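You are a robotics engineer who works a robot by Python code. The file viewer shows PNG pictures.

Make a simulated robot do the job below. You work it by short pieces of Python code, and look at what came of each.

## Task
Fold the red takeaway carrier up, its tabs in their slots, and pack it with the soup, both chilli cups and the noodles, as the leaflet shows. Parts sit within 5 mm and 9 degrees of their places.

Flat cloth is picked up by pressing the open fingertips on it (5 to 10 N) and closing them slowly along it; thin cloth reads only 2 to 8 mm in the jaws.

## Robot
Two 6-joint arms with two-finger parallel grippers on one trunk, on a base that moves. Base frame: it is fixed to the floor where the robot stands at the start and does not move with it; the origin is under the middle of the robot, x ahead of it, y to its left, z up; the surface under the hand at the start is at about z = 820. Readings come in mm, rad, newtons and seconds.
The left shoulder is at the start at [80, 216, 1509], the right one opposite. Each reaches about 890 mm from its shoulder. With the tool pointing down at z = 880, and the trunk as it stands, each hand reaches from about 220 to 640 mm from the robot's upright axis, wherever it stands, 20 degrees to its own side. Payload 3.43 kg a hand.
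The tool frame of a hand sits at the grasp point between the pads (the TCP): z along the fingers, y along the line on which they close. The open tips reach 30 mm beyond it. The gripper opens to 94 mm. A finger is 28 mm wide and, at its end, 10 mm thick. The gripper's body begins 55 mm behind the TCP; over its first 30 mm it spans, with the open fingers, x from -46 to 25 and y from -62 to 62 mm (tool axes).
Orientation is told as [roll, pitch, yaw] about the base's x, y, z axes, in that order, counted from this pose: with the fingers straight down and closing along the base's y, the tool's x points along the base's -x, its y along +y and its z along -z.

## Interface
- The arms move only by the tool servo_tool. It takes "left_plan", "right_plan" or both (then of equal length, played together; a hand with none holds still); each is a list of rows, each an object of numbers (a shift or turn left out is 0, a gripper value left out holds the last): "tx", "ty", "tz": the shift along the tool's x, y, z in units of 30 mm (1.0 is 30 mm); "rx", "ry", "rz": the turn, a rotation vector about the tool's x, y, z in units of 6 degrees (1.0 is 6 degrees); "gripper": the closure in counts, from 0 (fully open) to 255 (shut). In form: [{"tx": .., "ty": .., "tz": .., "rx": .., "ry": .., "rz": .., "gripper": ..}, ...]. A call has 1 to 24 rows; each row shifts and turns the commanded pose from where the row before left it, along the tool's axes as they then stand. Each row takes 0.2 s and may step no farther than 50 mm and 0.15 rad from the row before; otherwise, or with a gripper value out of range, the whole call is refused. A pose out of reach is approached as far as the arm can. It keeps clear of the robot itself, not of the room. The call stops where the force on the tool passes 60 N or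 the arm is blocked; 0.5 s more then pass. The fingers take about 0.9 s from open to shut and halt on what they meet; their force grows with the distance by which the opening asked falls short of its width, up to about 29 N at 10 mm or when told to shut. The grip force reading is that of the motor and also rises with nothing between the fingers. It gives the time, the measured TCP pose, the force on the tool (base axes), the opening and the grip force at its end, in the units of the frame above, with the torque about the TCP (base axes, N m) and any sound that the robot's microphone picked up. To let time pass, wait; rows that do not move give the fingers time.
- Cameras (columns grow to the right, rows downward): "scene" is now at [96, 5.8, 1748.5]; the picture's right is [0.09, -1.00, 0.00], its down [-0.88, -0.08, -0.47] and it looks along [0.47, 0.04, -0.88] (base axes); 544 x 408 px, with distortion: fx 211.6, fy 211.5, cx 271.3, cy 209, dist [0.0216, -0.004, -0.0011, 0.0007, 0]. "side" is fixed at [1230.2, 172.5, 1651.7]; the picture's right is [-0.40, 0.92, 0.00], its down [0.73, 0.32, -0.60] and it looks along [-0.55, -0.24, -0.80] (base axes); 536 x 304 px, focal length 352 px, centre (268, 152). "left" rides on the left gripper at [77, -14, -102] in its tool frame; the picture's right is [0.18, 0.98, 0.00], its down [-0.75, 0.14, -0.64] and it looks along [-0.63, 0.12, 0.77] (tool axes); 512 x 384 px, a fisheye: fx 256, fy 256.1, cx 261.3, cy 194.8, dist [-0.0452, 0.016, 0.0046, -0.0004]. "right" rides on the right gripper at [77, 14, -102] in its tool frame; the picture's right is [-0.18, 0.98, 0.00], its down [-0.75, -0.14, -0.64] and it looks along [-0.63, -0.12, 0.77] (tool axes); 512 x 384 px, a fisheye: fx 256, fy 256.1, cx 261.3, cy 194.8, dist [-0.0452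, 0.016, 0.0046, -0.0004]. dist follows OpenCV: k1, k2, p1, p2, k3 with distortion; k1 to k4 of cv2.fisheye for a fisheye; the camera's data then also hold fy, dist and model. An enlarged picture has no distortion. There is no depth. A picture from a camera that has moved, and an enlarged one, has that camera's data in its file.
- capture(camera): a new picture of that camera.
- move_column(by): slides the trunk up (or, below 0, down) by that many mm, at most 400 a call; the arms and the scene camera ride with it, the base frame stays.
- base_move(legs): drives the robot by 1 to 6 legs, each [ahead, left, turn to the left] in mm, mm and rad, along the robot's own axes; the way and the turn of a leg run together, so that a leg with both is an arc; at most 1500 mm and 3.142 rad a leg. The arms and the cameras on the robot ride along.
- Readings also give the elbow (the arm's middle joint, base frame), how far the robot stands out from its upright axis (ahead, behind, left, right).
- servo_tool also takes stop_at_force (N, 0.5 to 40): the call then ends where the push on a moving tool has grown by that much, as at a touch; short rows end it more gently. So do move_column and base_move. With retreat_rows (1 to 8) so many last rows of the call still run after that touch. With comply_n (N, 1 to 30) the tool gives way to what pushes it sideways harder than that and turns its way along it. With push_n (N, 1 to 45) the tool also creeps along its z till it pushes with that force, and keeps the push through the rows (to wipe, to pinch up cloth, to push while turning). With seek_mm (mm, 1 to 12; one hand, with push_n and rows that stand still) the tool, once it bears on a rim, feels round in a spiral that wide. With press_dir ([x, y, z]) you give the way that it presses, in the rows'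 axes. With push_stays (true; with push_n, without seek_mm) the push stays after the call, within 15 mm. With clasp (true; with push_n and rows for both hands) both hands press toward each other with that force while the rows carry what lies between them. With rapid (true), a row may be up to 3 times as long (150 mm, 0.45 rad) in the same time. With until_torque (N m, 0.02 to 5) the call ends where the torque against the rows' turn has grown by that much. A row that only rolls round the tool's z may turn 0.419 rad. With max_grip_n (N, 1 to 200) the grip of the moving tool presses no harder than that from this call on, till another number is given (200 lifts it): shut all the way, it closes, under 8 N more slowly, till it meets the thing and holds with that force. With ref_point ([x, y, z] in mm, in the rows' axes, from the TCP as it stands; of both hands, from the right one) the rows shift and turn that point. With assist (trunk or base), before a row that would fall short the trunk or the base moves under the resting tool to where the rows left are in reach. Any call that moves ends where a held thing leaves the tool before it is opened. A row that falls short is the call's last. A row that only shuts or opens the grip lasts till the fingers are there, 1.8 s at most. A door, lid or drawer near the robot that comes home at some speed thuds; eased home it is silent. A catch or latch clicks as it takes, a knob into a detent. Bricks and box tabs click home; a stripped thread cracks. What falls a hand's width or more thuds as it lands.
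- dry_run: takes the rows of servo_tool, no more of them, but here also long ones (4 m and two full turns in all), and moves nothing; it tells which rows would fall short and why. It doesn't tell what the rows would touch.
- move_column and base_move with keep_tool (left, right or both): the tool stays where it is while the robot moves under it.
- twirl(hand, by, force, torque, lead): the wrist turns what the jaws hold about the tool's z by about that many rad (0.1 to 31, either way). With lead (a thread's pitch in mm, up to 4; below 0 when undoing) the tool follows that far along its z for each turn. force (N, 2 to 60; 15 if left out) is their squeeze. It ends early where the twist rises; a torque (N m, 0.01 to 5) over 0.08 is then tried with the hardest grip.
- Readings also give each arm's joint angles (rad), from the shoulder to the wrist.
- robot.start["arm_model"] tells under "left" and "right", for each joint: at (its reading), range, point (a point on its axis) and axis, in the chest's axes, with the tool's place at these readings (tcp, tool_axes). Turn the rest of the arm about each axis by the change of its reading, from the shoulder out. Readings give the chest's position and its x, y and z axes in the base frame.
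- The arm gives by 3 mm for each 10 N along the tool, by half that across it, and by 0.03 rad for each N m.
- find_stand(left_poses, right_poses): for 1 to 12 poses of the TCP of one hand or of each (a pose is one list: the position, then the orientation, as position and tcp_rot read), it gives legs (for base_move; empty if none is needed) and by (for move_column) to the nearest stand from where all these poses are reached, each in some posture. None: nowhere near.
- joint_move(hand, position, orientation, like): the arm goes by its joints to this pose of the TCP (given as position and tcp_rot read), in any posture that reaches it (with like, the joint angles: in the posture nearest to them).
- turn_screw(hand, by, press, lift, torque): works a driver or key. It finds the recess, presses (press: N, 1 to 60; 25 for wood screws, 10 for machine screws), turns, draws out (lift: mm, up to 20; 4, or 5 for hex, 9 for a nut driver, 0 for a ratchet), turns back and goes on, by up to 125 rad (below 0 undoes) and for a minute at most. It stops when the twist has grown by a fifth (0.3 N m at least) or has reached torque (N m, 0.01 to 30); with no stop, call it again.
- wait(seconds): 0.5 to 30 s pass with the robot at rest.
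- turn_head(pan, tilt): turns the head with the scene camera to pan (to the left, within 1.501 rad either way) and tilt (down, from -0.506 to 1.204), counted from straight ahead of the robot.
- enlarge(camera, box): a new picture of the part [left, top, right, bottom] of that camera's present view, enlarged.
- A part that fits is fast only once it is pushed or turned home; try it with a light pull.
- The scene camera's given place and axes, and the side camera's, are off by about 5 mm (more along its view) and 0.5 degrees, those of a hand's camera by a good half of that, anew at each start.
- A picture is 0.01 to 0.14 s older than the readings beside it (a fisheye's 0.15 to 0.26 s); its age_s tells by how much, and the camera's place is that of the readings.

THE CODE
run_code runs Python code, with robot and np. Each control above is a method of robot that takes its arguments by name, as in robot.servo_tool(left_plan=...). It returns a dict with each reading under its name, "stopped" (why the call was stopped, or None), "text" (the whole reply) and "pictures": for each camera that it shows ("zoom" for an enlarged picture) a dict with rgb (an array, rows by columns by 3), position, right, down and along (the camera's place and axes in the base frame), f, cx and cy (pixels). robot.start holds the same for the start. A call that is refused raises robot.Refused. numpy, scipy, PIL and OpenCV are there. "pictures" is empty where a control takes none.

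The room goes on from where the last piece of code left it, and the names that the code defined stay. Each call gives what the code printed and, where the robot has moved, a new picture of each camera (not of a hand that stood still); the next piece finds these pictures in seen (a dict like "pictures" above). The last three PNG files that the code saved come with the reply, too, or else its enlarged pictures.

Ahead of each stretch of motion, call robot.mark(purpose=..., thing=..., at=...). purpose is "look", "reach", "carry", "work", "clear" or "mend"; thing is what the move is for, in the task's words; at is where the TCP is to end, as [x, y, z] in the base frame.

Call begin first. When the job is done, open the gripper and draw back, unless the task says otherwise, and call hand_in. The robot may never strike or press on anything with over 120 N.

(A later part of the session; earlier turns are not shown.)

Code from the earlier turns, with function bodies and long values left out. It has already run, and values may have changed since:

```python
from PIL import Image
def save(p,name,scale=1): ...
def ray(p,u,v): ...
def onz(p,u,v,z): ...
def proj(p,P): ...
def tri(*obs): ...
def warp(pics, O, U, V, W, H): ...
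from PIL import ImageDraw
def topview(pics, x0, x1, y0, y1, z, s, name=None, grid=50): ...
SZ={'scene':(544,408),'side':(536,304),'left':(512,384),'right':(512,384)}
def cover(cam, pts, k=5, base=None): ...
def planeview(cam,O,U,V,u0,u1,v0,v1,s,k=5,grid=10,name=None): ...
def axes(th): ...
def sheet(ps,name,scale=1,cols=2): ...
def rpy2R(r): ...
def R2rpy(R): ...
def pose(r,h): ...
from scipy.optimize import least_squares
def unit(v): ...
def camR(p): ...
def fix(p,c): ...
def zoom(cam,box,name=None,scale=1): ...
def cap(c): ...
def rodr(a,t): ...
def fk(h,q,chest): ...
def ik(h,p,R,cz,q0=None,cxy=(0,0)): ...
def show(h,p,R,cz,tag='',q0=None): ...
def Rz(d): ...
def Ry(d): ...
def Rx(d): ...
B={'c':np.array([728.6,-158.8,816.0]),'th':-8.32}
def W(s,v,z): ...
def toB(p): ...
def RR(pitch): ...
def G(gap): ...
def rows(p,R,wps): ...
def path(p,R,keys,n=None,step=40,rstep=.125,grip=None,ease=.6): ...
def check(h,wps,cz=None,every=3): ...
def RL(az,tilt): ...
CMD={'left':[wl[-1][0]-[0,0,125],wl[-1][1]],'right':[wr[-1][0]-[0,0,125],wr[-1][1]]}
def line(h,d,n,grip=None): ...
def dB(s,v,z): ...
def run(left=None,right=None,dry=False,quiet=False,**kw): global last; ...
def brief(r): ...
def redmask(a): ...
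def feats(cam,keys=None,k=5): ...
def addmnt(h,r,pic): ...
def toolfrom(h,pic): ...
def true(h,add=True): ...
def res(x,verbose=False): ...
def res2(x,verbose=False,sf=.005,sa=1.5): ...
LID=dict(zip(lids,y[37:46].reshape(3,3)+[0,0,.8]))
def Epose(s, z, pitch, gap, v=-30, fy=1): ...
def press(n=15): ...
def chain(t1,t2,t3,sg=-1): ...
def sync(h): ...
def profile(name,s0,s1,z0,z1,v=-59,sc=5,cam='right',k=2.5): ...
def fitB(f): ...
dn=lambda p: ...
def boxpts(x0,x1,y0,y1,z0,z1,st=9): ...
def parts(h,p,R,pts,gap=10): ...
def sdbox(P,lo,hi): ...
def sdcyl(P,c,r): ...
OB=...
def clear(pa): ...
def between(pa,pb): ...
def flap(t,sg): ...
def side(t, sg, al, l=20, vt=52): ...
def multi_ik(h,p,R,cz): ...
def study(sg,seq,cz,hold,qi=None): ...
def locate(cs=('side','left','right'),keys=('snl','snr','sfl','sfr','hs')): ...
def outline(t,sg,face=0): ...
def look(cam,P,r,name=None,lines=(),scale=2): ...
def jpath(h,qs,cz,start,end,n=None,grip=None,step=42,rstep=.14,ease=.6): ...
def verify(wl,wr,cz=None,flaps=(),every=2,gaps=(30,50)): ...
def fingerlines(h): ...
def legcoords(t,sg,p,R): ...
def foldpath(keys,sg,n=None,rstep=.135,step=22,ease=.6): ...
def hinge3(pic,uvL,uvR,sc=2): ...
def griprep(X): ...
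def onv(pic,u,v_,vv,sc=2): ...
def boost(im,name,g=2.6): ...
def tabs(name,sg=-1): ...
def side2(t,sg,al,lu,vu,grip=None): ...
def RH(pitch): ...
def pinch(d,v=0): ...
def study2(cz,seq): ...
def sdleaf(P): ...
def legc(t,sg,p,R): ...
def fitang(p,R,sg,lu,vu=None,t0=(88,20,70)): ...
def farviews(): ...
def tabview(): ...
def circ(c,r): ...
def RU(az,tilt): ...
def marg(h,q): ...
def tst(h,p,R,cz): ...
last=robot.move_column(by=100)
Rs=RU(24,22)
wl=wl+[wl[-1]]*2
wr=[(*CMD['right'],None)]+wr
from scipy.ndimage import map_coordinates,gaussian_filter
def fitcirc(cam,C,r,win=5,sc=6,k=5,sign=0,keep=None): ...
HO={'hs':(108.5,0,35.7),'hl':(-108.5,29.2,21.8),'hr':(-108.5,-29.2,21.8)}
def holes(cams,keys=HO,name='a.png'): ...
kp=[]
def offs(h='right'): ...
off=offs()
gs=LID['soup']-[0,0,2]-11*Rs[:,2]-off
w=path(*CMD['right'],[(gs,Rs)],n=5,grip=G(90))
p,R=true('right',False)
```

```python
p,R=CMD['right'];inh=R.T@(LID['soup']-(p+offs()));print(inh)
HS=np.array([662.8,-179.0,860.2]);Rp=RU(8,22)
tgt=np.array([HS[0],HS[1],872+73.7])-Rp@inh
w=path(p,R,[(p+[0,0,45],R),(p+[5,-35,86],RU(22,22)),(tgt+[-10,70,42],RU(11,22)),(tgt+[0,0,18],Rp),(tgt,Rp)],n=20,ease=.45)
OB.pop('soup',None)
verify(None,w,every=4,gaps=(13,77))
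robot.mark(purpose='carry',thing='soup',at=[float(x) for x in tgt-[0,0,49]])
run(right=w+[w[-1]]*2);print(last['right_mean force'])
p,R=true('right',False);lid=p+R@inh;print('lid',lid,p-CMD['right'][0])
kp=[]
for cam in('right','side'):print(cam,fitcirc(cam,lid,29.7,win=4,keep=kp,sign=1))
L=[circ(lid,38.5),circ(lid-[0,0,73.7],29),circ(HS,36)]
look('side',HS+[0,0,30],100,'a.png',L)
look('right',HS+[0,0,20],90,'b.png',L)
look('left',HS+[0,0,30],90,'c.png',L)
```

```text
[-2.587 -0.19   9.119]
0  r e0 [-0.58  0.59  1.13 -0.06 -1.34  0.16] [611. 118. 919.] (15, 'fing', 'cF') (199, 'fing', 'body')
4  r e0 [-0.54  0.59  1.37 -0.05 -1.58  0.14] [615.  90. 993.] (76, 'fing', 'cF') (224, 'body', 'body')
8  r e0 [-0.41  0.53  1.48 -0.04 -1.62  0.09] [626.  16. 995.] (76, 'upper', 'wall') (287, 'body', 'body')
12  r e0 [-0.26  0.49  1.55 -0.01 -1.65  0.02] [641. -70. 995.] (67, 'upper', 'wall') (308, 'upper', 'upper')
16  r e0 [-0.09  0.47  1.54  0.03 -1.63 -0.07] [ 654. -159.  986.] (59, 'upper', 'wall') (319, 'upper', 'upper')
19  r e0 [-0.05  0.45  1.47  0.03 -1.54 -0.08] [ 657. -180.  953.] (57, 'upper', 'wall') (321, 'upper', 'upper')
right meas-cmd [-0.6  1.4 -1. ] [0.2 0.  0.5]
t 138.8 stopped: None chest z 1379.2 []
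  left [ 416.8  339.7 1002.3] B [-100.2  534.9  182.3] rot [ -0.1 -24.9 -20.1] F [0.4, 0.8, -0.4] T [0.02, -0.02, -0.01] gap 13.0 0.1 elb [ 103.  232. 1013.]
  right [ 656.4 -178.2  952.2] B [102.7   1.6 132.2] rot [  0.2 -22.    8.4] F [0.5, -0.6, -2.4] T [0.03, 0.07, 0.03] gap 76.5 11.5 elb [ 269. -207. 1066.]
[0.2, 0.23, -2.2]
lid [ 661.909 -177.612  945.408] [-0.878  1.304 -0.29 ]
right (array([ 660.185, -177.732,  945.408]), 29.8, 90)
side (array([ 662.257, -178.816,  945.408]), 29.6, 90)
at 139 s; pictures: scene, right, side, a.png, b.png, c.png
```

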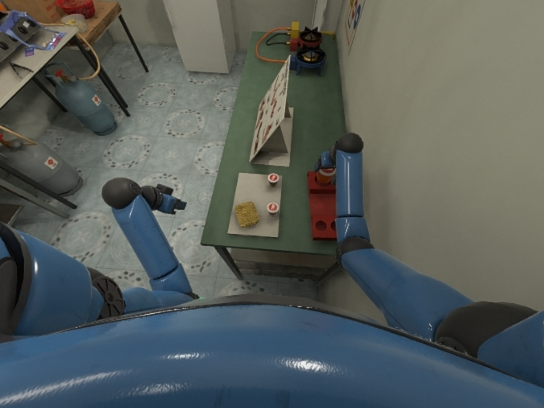

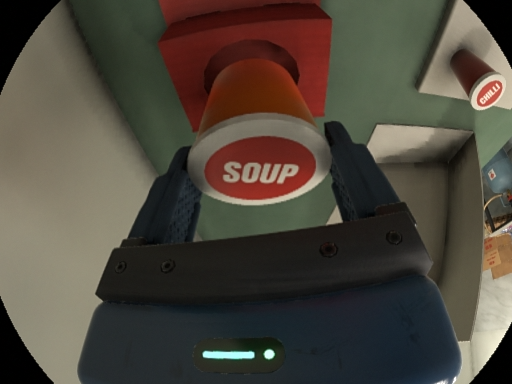

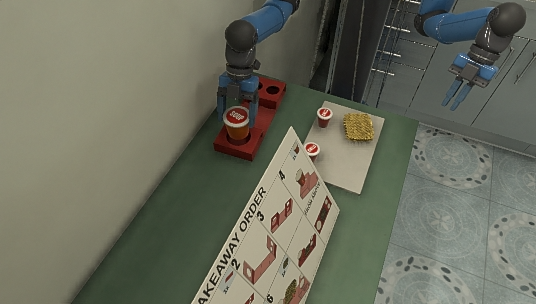

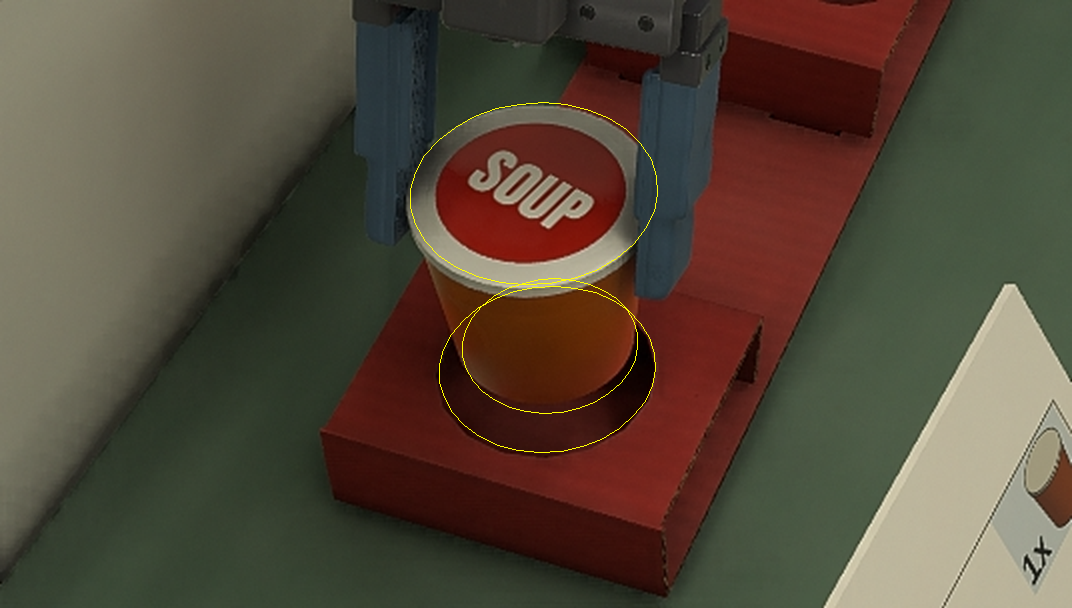

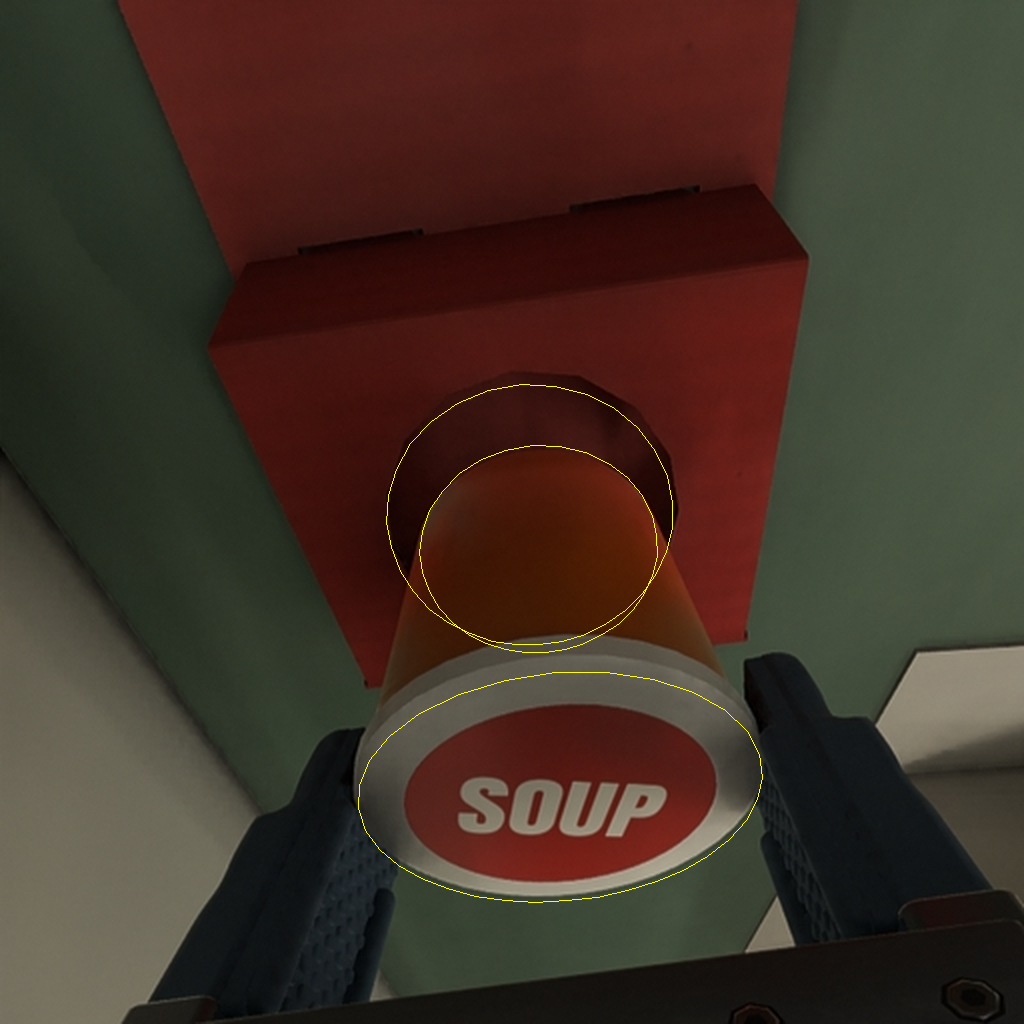

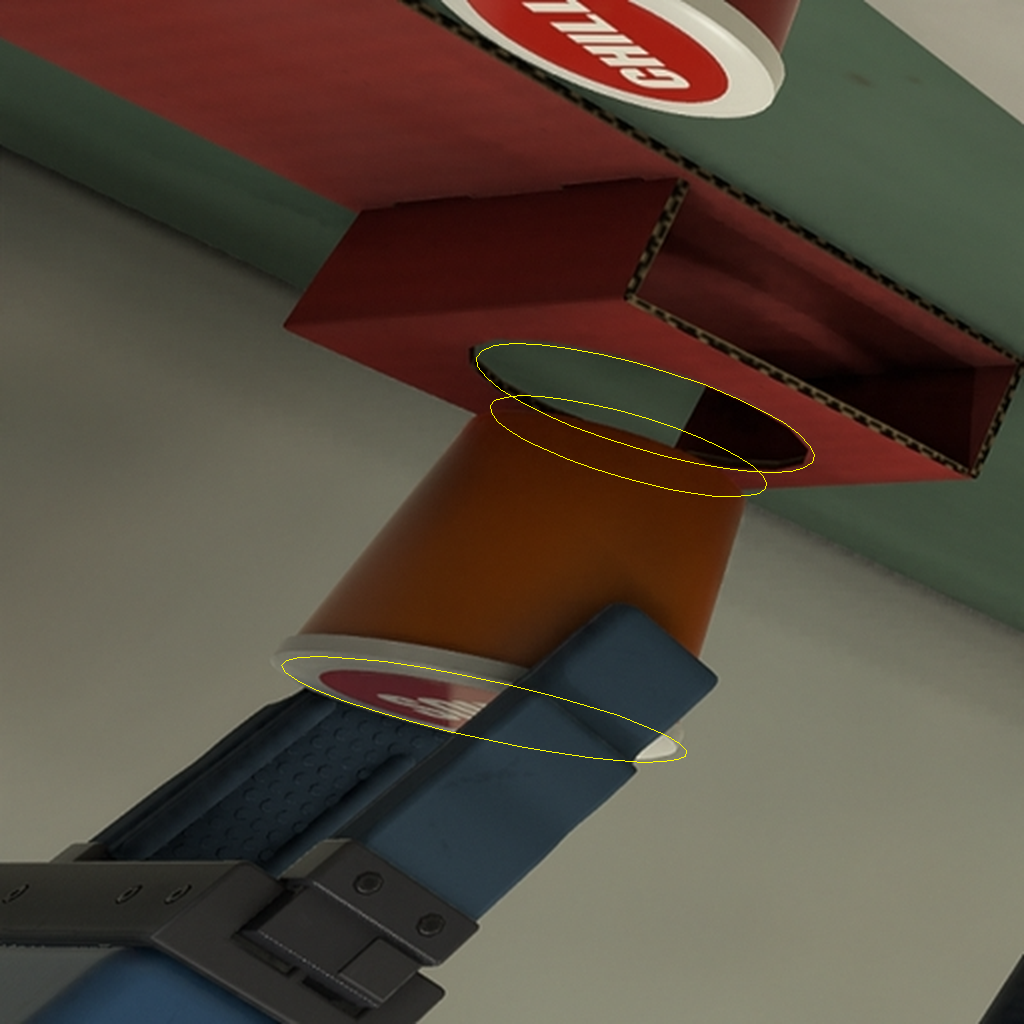

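```python
p,R=CMD['right']
run(right=path(p,R,[(p+[.8,-.4,-40],R)],n=4),quiet=True)
print(last['right_ft_force'])
run(right=line('right',[0,0,-19],10),stop_at_force=2.5)
p,R=true('right',False);lid=p+R@inh;print('lid',lid,p-CMD['right'][0])
for cam in('right','side'):print(cam,fitcirc(cam,lid,29.7,win=4,sign=1))
L=[circ(HS,36)]
look('side',HS+[0,0,10],80,'a.png',L)
look('right',HS+[0,0,10],80,'b.png',L)
look('left',HS+[0,0,0],80,'c.png',L)
```

```text
[-0.6, -0.6, -2.2]
right meas-cmd [-0.3  1.6  6.4] [0.2 0.  0.5]
t 142.2 stopped: stopped in row 9 (right hand): the force on the tool changed by as much as was asked; the commanded pose now lies on the row's line, as far along as the tool got chest z 1379.2 []
  left [ 416.9  339.7 1002.2] B [-100.1  534.9  182.2] rot [ -0.1 -24.9 -20.1] F [0.5, -0.3, 0.1] T [-0.02, 0.02, 0.02] gap 13.0 0.0 elb [ 104.  230. 1017.]
  right [ 657.5 -178.4  900.6] B [103.8   1.3  80.6] rot [  0.2 -22.    8.4] F [-1.4, -1.2, -2.0] T [0.04, -0.01, -0.01] gap 76.5 11.2 elb [ 262. -206. 1061.]
lid [ 662.016 -179.88   893.766] [-1.583 -0.557  0.647]
right (array([ 660.301, -179.999,  893.766]), 29.8, 90)
side (array([ 663.641, -178.916,  893.766]), 29.6, 90)
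at 142 s; pictures: scene, right, side, a.png, b.png, c.png
```

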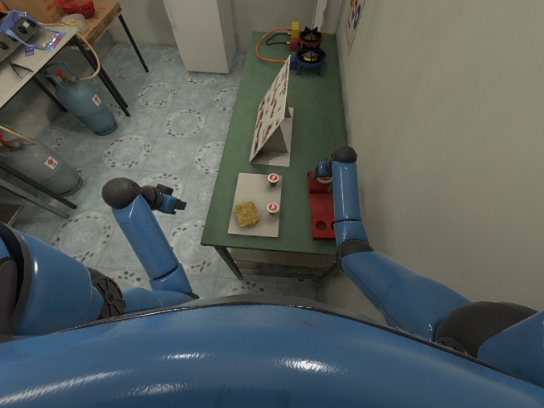

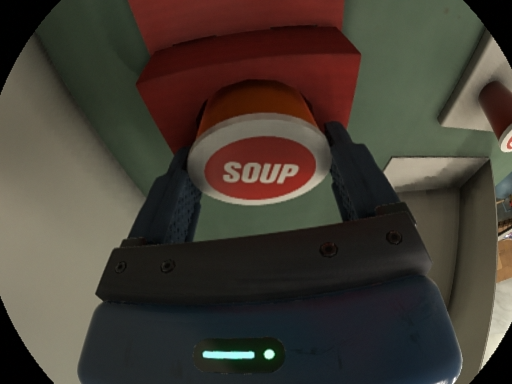

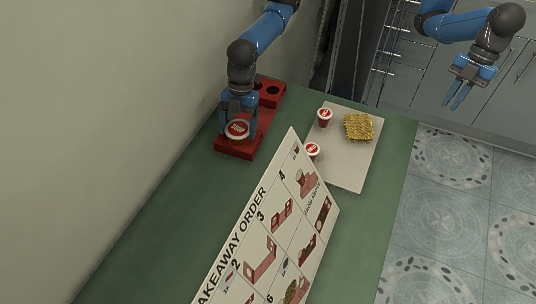

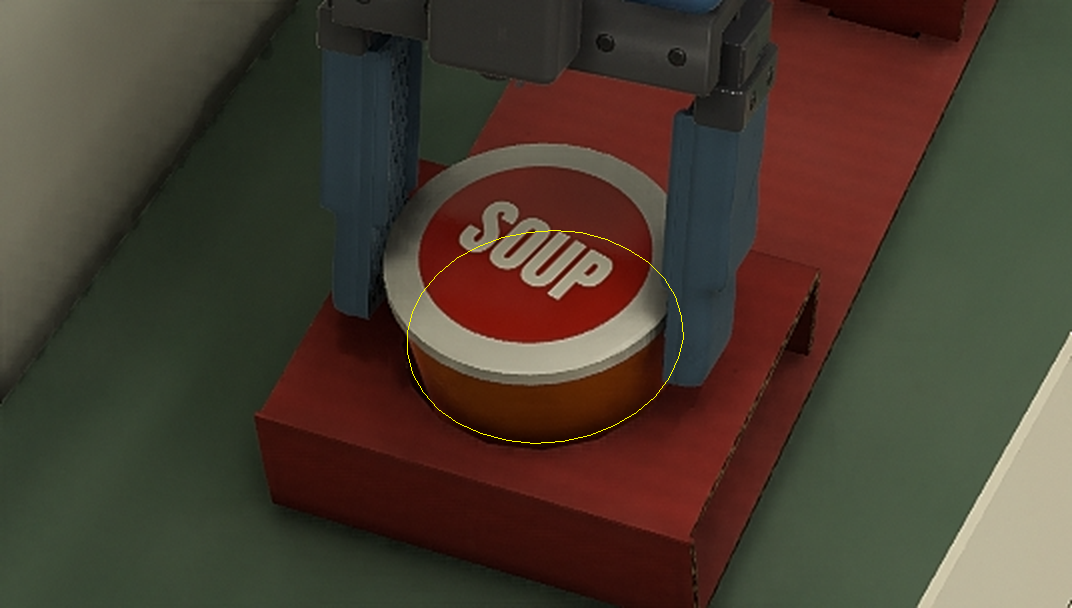

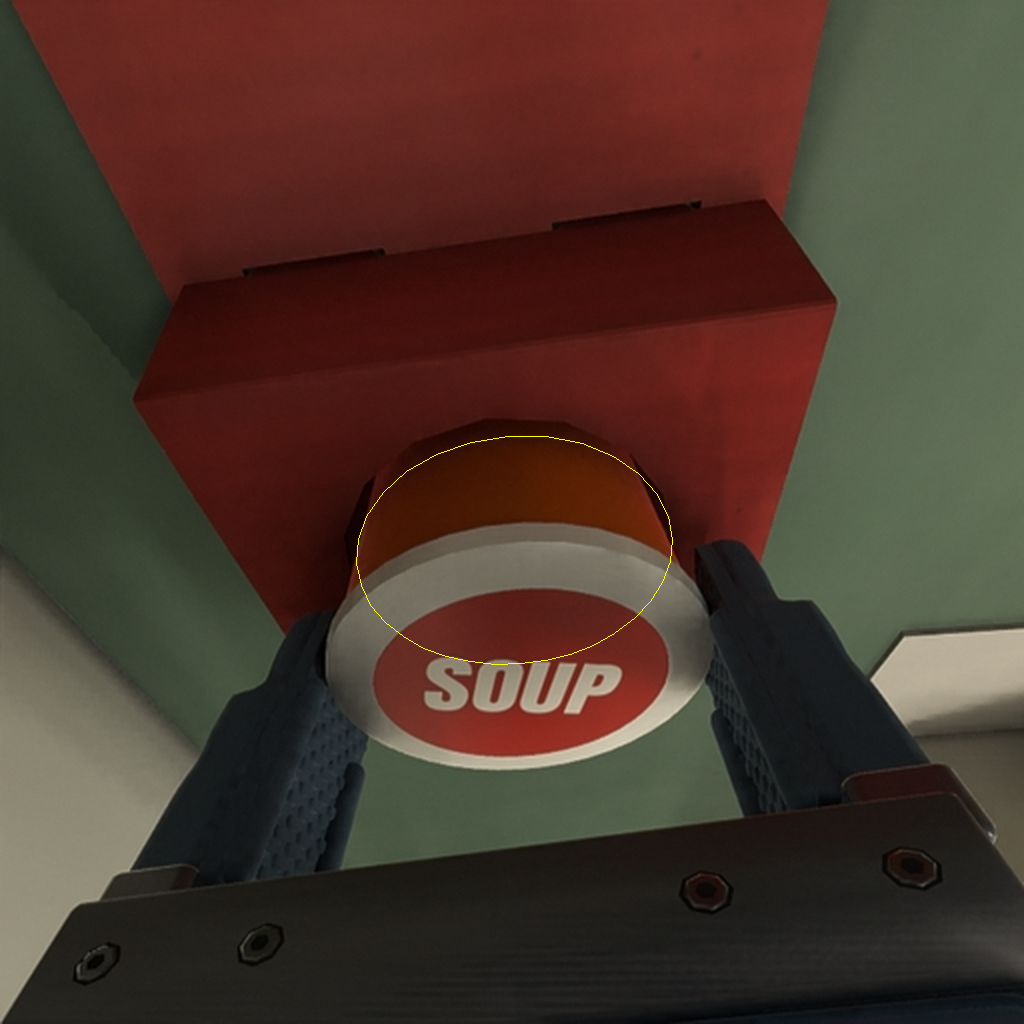

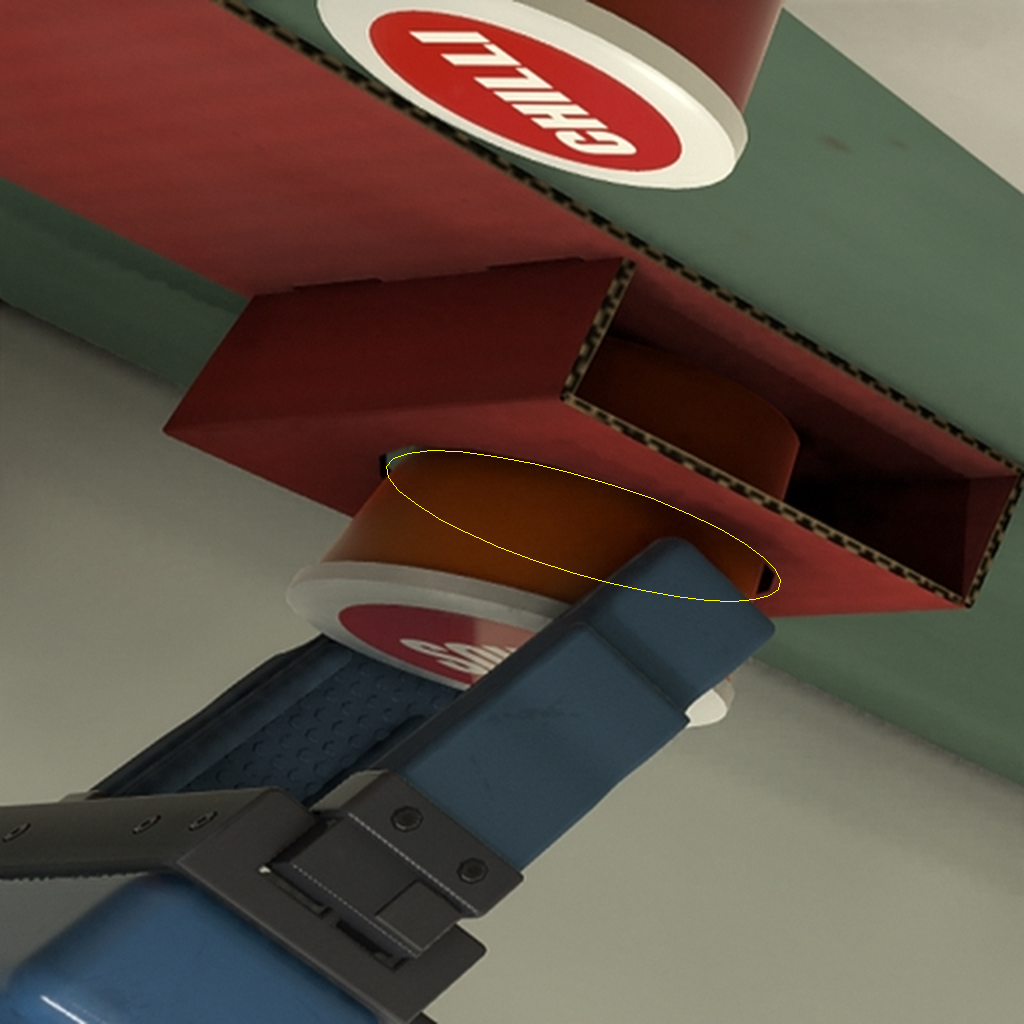

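```python
cz=last['chest position'][2]
HR=np.array([446.9,-223.4,860.2]);HL=np.array([443.0,-165.2,860.2])
for tilt in(8,14,20):
    print(tilt,[tst('right',[*HR[:2],z]-20*RU(15,tilt)[:,2],RU(15,tilt),cz) for z in(875,925,940)],[tst('right',[*HL[:2],z]-20*RU(62,tilt)[:,2],RU(62,tilt),cz) for z in(875,925,940)],
     [tst('right',[*LID['cF'][:2],z]-20*RU(24,tilt)[:,2],RU(24,tilt),cz) for z in(884,940)],[tst('right',[*LID['cN'][:2],z]-20*RU(55,tilt)[:,2],RU(55,tilt),cz) for z in(884,940)])
for c2 in(1420,1450):
  for tilt in(8,14):
    print(c2,tilt,[tst('right',[*HR[:2],z]-20*RU(15,tilt)[:,2],RU(15,tilt),c2) for z in(875,940)],[tst('right',[*HL[:2],z]-20*RU(62,tilt)[:,2],RU(62,tilt),c2) for z in(875,940)],
     [tst('right',[*LID['cF'][:2],z]-20*RU(24,tilt)[:,2],RU(24,tilt),c2) for z in(884,940)])
HM=holes(('side','scene','left'),('hl','hr'))
```

```text
8 ['e0 m0.20 el1.97', 'e0 m0.04 el2.08', 'e2 m0.00 el2.12'] ['e0 m0.14 el1.93', 'e3 m0.00 el2.05', 'e11 m0.00 el2.09'] ['e0 m0.52 el0.93', 'e0 m0.35 el1.09'] ['e0 m0.25 el1.59', 'e0 m0.08 el1.71']
14 ['e0 m0.31 el2.02', 'e0 m0.14 el2.14', 'e0 m0.09 el2.17'] ['e0 m0.20 el1.96', 'e0 m0.04 el2.07', 'e0 m0.00 el2.10'] ['e0 m0.57 el1.07', 'e0 m0.40 el1.22'] ['e0 m0.33 el1.66', 'e0 m0.16 el1.78']
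20 ['e0 m0.43 el2.06', 'e0 m0.26 el2.18', 'e0 m0.21 el2.22'] ['e0 m0.26 el1.97', 'e0 m0.11 el2.09', 'e0 m0.06 el2.12'] ['e0 m0.64 el1.18', 'e0 m0.48 el1.33'] ['e0 m0.42 el1.72', 'e0 m0.25 el1.84']
1420 8 ['e0 m0.32 el1.86', 'e0 m0.12 el2.03'] ['e0 m0.27 el1.83', 'e0 m0.07 el1.99'] ['e0 m0.67 el0.75', 'e0 m0.47 el0.98']
1420 14 ['e0 m0.43 el1.91', 'e0 m0.23 el2.08'] ['e0 m0.33 el1.85', 'e0 m0.13 el2.01'] ['e0 m0.71 el0.92', 'e0 m0.52 el1.12']
1450 8 ['e0 m0.42 el1.78', 'e0 m0.21 el1.95'] ['e0 m0.36 el1.74', 'e0 m0.16 el1.92'] ['e0 m0.51 el0.54', 'e0 m0.57 el0.87']
1450 14 ['e0 m0.53 el1.82', 'e0 m0.32 el2.01'] ['e0 m0.42 el1.76', 'e0 m0.22 el1.94'] ['e0 m0.74 el0.78', 'e0 m0.62 el1.02']
side hl [ 444.  -164.7  860.2] [0.3 0.6 0. ] 22.0 75
side hr [ 448.  -222.8  860.2] [0.2 0.8 0. ] 21.9 53
scene hl [ 442.7 -165.4  860.2] [-1.1  0.1  0. ] 22.3 81
scene hr [ 446.6 -223.   860.2] [-1.2  0.7  0. ] 21.7 39
left hl [ 442.2 -166.   860.2] [-1.6 -0.5  0. ] 22.0 58
left hr [ 446.2 -223.7  860.2] [-1.7  0.   0. ] 22.1 53
at 142 s; pictures: a.png
```

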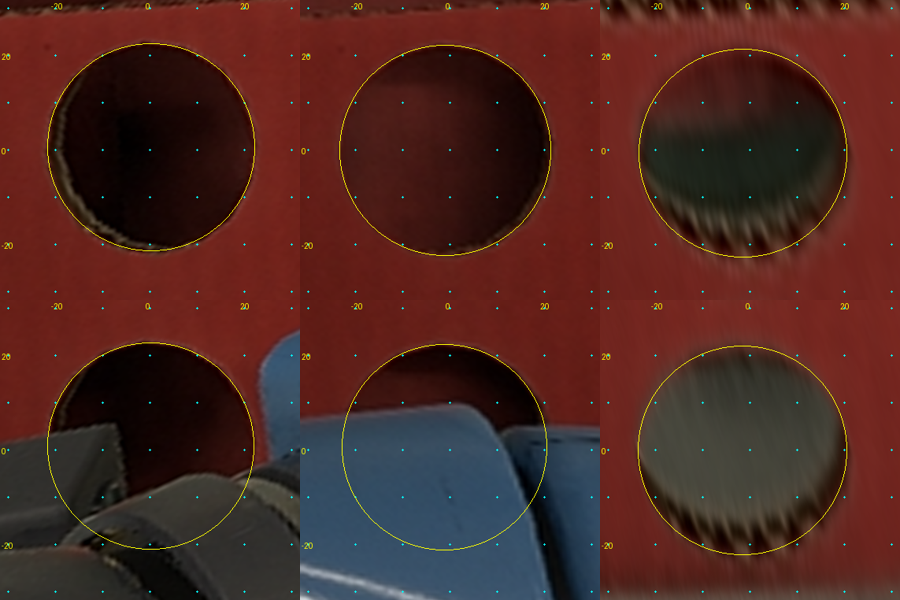

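```python
p,R=CMD['right']
robot.mark(purpose='clear',thing='soup',at=[float(x) for x in p+[0,0,45]])
run(right=[(p+[0,0,-.8],R,G(92)),(p+[0,0,-.8],R,G(92)),(p+[0,0,-.8],R,G(92))])
assert last['right_finger_gap']>86
p0=np.array(last['right_position']);last=robot.move_column(by=45)
for h in CMD: CMD[h][0]=(true(h,False)[0]+np.array(last[h+'_position']))/2
Rc=RU(22,12);gc=LID['cF']-[0,0,2]-22.8*Rc[:,2];pre=gc-30*Rc[:,2]
p,R=CMD['right']
w=path(p,R,[(p+[-5,60,10],RU(12,19)),(pre+[0,-40,14],RU(20,13)),(pre,Rc)],n=10,grip=G(62))
verify(None,w,every=3,gaps=(13,62))
robot.mark(purpose='reach',thing='first chilli cup',at=[float(x) for x in gc])
run(right=w);print(offs())
for cam in('right','side'):print(cam,fitcirc(cam,LID['cF'],17.2,win=4,sign=1))
look('side',LID['cF']+[0,0,10],70,'a.png',[circ(LID['cF'],23)]+fingerlines('right'))
look('side',HS+[0,0,10],80,'b.png')
look('scene',HS+[0,0,10],80,'c.png')
```

```text
right meas-cmd [-0.3  2.  -0.8] [0.2 0.  0.5]
t 143.4 stopped: None chest z 1379.2 []
  left [ 416.7  339.8 1002.3] B [-100.3  535.   182.3] rot [ -0.1 -24.9 -20.1] F [0.1, 0.0, 0.6] T [0.01, 0.01, 0.01] gap 13.0 0.1 elb [ 108.  232. 1016.]
  right [ 657.5 -178.   899. ] B [103.8   1.7  79. ] rot [  0.2 -22.    8.4] F [0.3, -0.1, 0.0] T [0.04, -0.04, -0.07] gap 92.7 0.1 elb [ 262. -206. 1061.]
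0  r e0 [-0.08  0.43  1.34  0.03 -1.41 -0.08] [ 656. -165.  948.] (58, 'upper', 'wall') (319, 'upper', 'upper')
3  r e0 [-0.21  0.48  1.3   0.01 -1.47 -0.03] [648. -95. 955.] (65, 'upper', 'wall') (312, 'upper', 'upper')
6  r e0 [-0.33  0.52  1.23 -0.   -1.51  0.01] [630. -26. 950.] (36, 'fing', 'cF') (299, 'upper', 'upper')
9  r e0 [-0.43  0.62  1.03 -0.01 -1.43  0.04] [628.  32. 934.] (21, 'fing', 'cF') (284, 'upper', 'upper')
right meas-cmd [-0.5  0.3 -0.3] [ 0.2 -0.1  0.2]
t 147.1 stopped: None chest z 1423.4 []
  left [ 416.4  343.  1045. ] B [-100.3  538.2  225. ] rot [ -0.1 -24.9 -20.1] F [0.7, 0.8, 0.0] T [-0.01, 0.01, -0.02] gap 13.0 0.2 elb [ 105.  230. 1057.]
  right [627.5  32.  933.6] B [ 88.5 213.3 113.6] rot [  0.2 -12.2  22.2] F [-0.6, -0.3, -0.1] T [0.04, -0.02, 0.05] gap 61.6 0.1 elb [ 294. -119. 1145.]
[-0.024 -0.164  0.857]
right (array([641.223,  36.005, 884.3  ]), 17.6, 90)
side (array([639.138,  36.339, 884.3  ]), 17.2, 90)
at 147 s; pictures: scene, right, left, side, a.png, b.png, c.png
```

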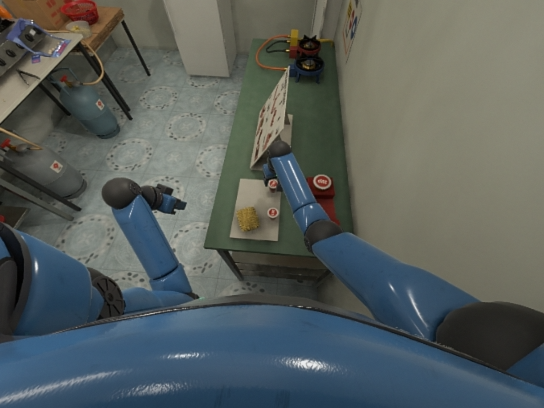

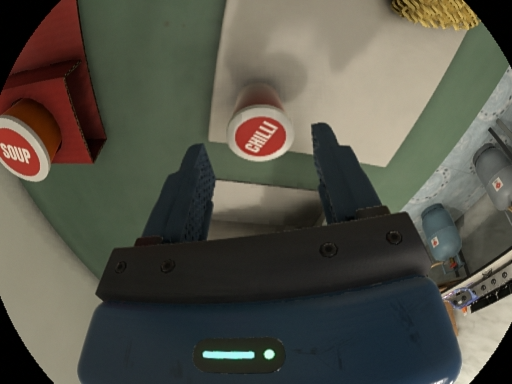

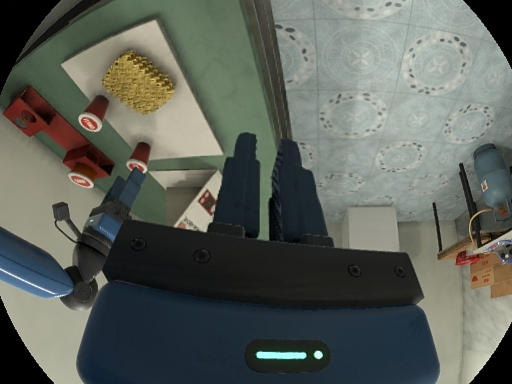

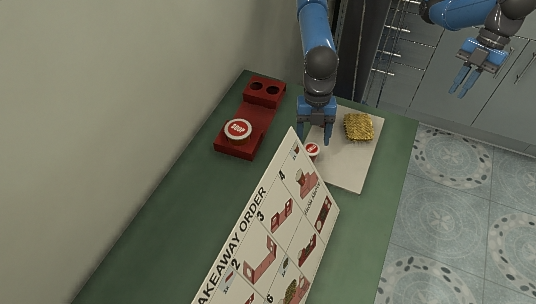

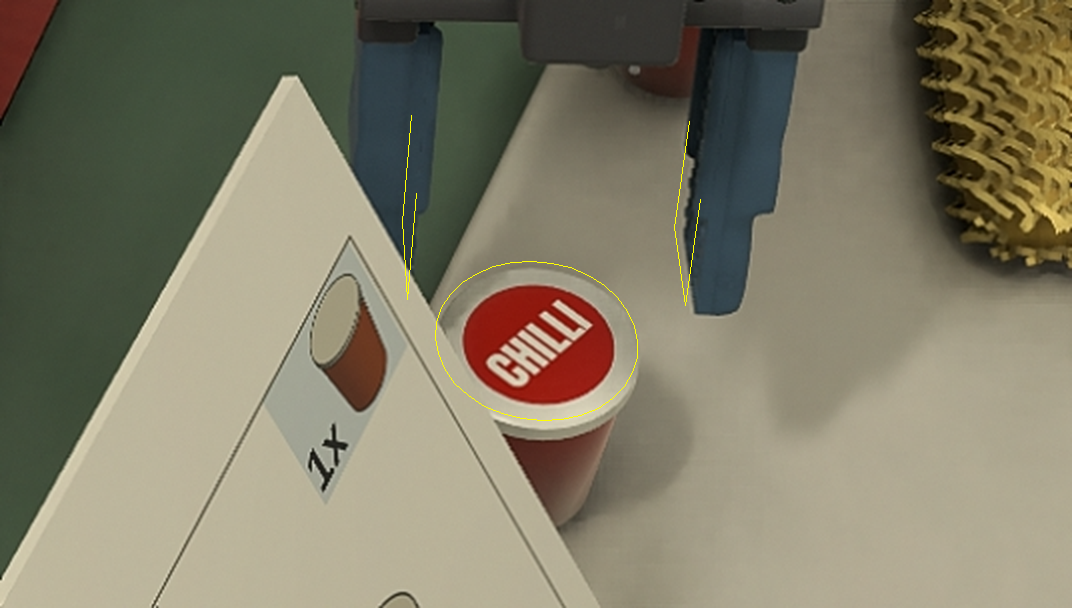

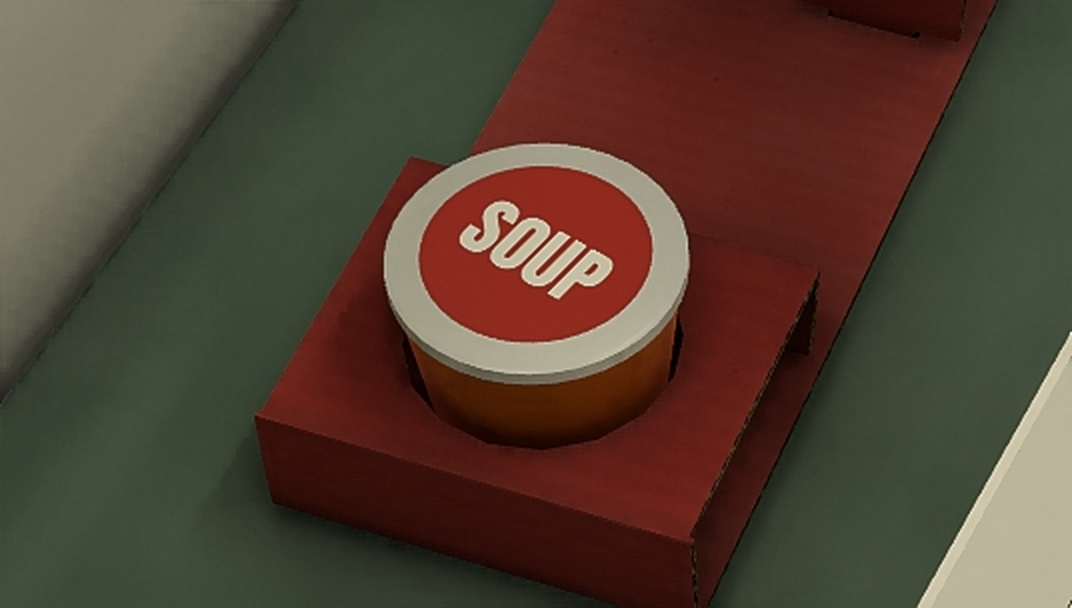

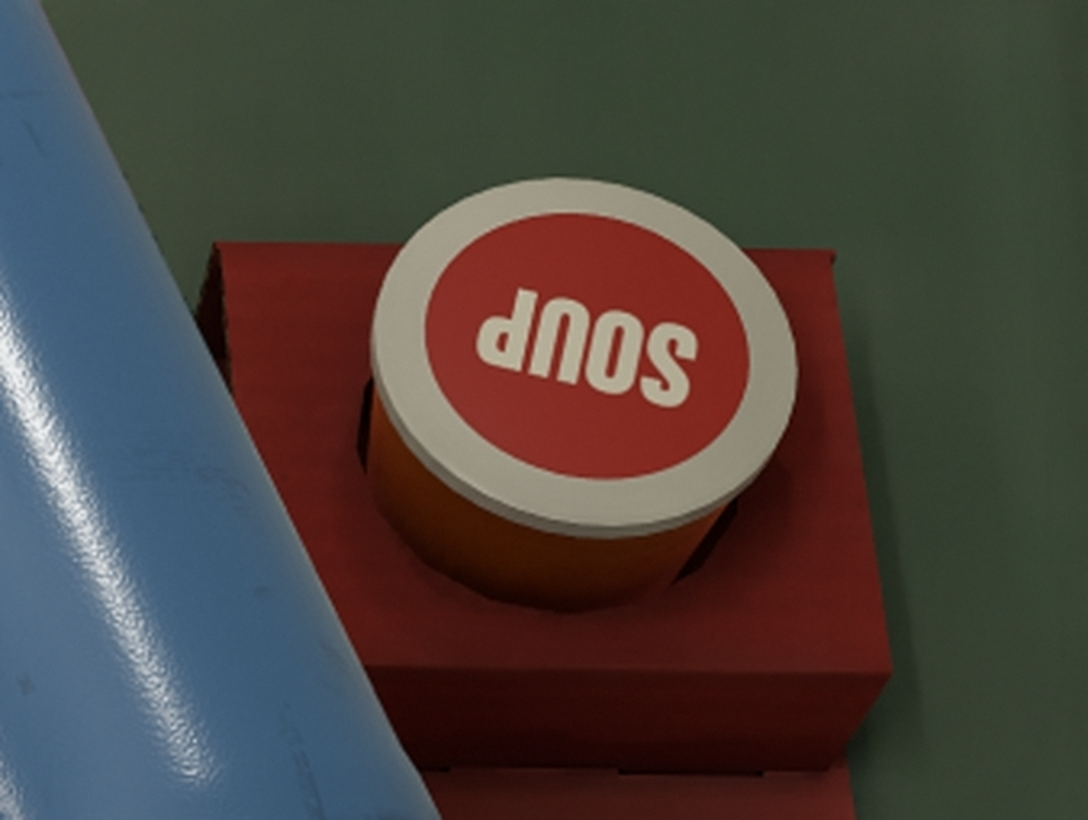

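```python
LID['cF']=np.array([639,35.9,884.3])
gc=LID['cF']-[0,0,2]-22.8*Rc[:,2]+[.3,-.3,0]
w=path(*CMD['right'],[(gc,Rc)],n=4,grip=G(58))
run(right=w+[(gc,Rc,255)],max_grip_n=9)
p=CMD['right'][0]+offs();inh=Rc.T@(LID['cF']-p);print(offs(),inh)
look('side',LID['cF']+[0,0,0],60,'a.png',[circ(LID['cF'],23)]+fingerlines('right'))
look('left',LID['cF']+[0,0,0],60,'b.png')
```

```text
right meas-cmd [-0.2  0.8 -0. ] [ 0.2 -0.1  0.2]
t 149.9 stopped: None chest z 1423.4 []
  left [ 416.1  342.8 1045.2] B [-100.7  538.1  225.2] rot [ -0.1 -24.9 -20.1] F [-0.3, -0.1, -0.1] T [-0.01, 0.01, 0.02] gap 13.0 0.0 elb [ 105.  230. 1057.]
  right [634.7  34.6 904.6] B [ 95.9 215.4  84.6] rot [  0.2 -12.2  22.2] F [0.7, 0.4, 0.6] T [-0.01, 0.01, -0.01] gap 45.1 8.3 elb [ 309. -114. 1159.]
[-0.894  0.716 -0.067] [-0.816 -0.608 20.86 ]
at 150 s; pictures: scene, right, side, a.png, b.png
```

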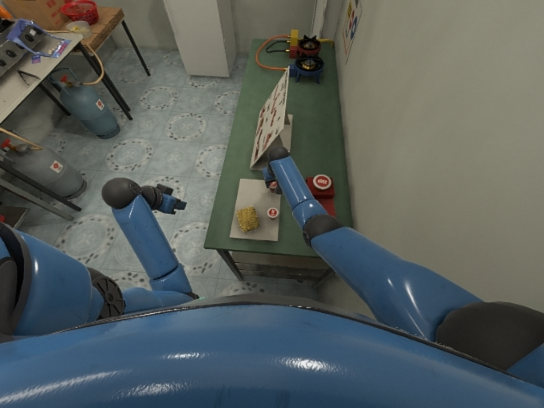

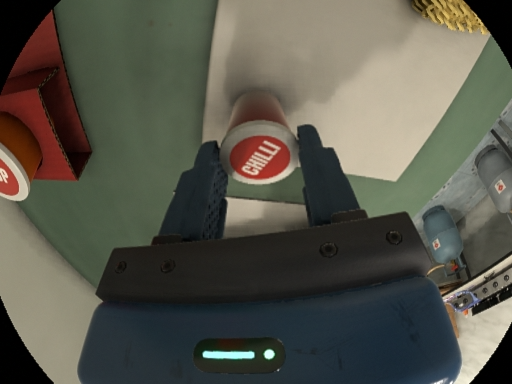

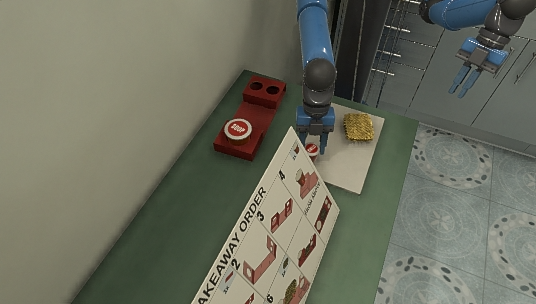

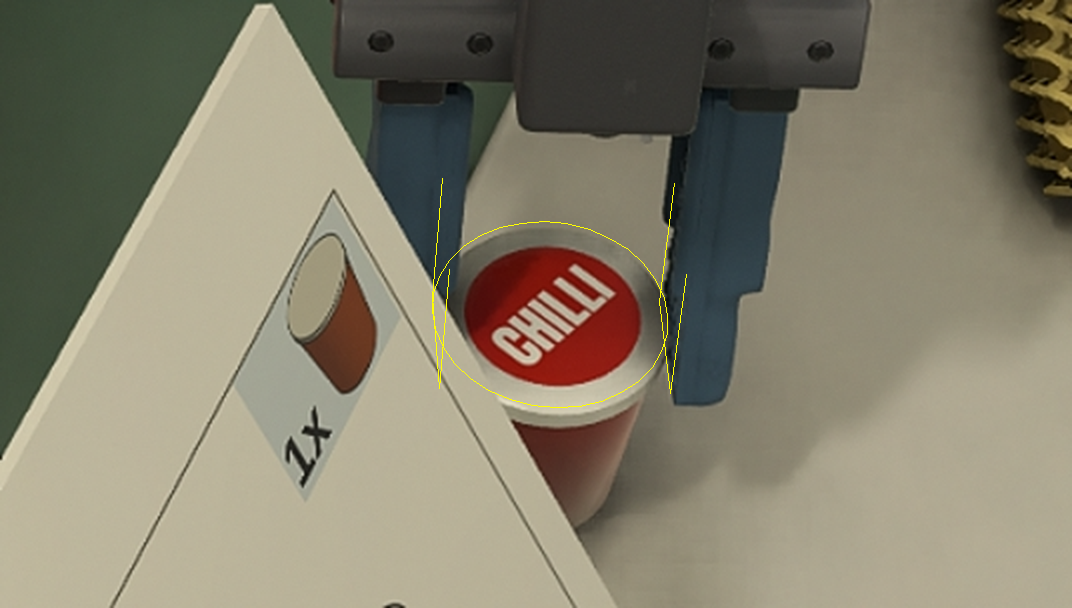

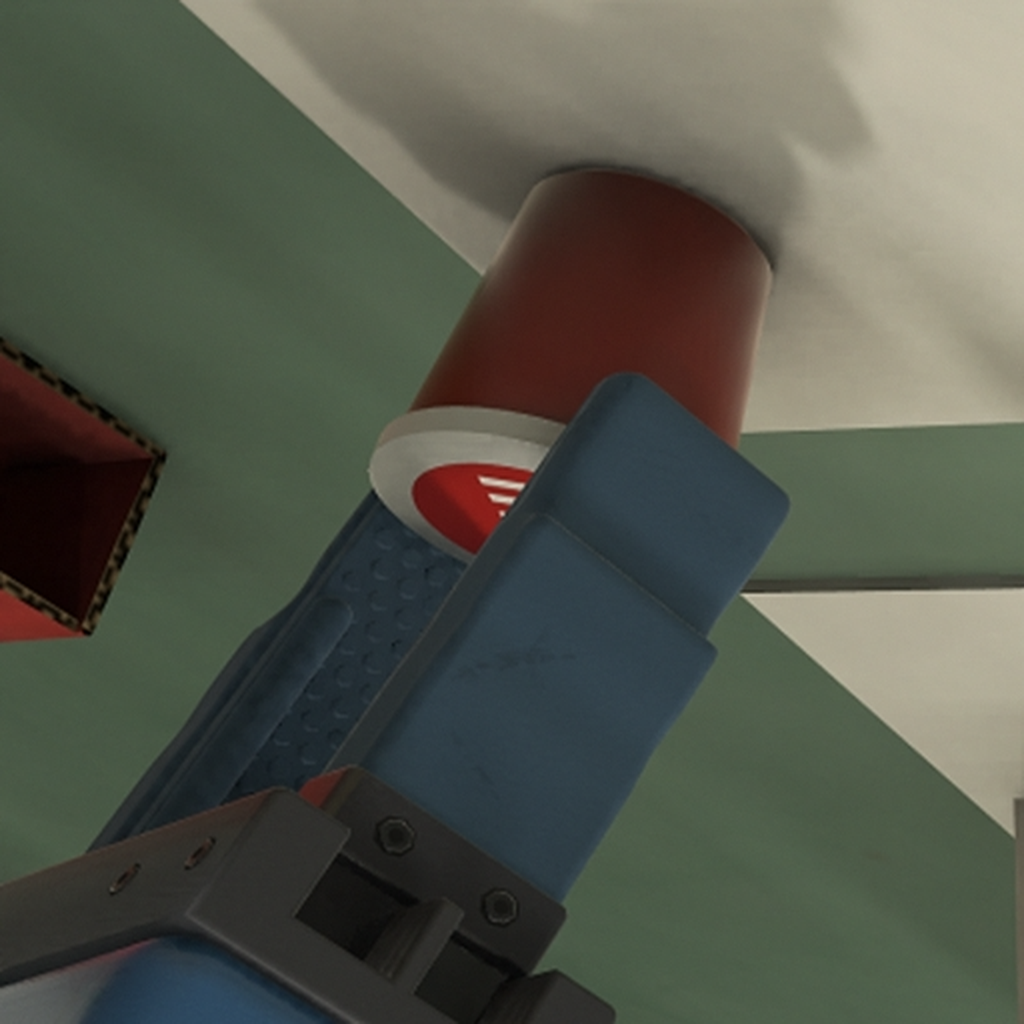

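```python
inh[1]=0;p,R=CMD['right'];Rp=RU(12,12)
tgt=np.array([HR[0],HR[1],869+53])-Rp@inh
w=path(p,R,[(p+[0,0,28],R),(p+[-25,-35,56],RU(21,12)),(tgt+[30,40,20],RU(13,12)),(tgt+[0,0,9],Rp),(tgt,Rp)],n=17,ease=.45)
OB.pop('cF',None)
verify(None,w,every=4,gaps=(13,46))
robot.mark(purpose='carry',thing='first chilli cup',at=[float(x) for x in tgt-[0,0,46]])
run(right=w)
def overhole(H):
    p,R=true('right',False);lid=p+R@inh;print('lid',lid,'true-cmd',p-CMD['right'][0])
    for cam in('right','side'):print(cam,fitcirc(cam,lid,17.2,win=4,sign=1),fitcirc(cam,H,22,win=4))
    L=[circ(lid,22.7),circ(lid-[0,0,53],17),circ(H,22)]
    look('side',H+[0,0,25],70,'a.png',L)
    look('right',H+[0,0,15],60,'b.png',L)
    look('left',H+[0,0,20],65,'c.png',L)
overhole(HR)
```

```text
0  r e0 [-0.43  0.65  0.91 -0.01 -1.35  0.04] [635.  34. 916.] (55, 'fing', 'tray') (284, 'upper', 'upper')
4  r e0 [-0.36  0.46  1.37 -0.   -1.62  0.01] [597. -19. 961.] (72, 'upper', 'wall') (296, 'upper', 'upper')
8  r e0 [-0.26  0.25  1.69  0.01 -1.73 -0.04] [541. -93. 962.] (61, 'upper', 'wall') (312, 'upper', 'upper')
12  r e0 [-0.1   0.06  1.93  0.03 -1.79 -0.13] [ 484. -169.  962.] (55, 'upper', 'wall') (319, 'upper', 'upper')
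16  r e0 [ 0.06 -0.07  2.02  0.06 -1.75 -0.25] [ 442. -224.  942.] (42, 'body', 'wall') (320, 'upper', 'upper')
right meas-cmd [ 0.4 -0.4 -0.7] [ 0.1 -0.1  0.4]
t 153.7 stopped: None chest z 1423.4 []
  left [ 416.5  342.9 1045. ] B [-100.3  538.1  225. ] rot [ -0.1 -24.9 -20.1] F [0.7, 0.8, 0.6] T [-0.07, -0.04, -0.04] gap 13.0 0.1 elb [ 105.  230. 1057.]
  right [ 442.3 -224.9  941.5] B [-114.1  -30.1  121.5] rot [  0.1 -12.1  12.4] F [0.7, -0.4, 0.4] T [-0.02, 0.05, 0.02] gap 45.1 7.6 elb [  92. -214. 1059.]
lid [ 446.119 -224.16   921.159] true-cmd [-0.808 -0.845 -0.852]
right (array([ 444.761, -224.525,  921.159]), 17.4, 84) (array([ 444.51 , -222.679,  860.2  ]), 21.9, 60)
side (array([ 444.401, -226.027,  921.159]), 17.2, 90) (array([ 447.814, -223.153,  860.2  ]), 22.2, 61)
at 154 s; pictures: scene, right, side, a.png, b.png, c.png
```

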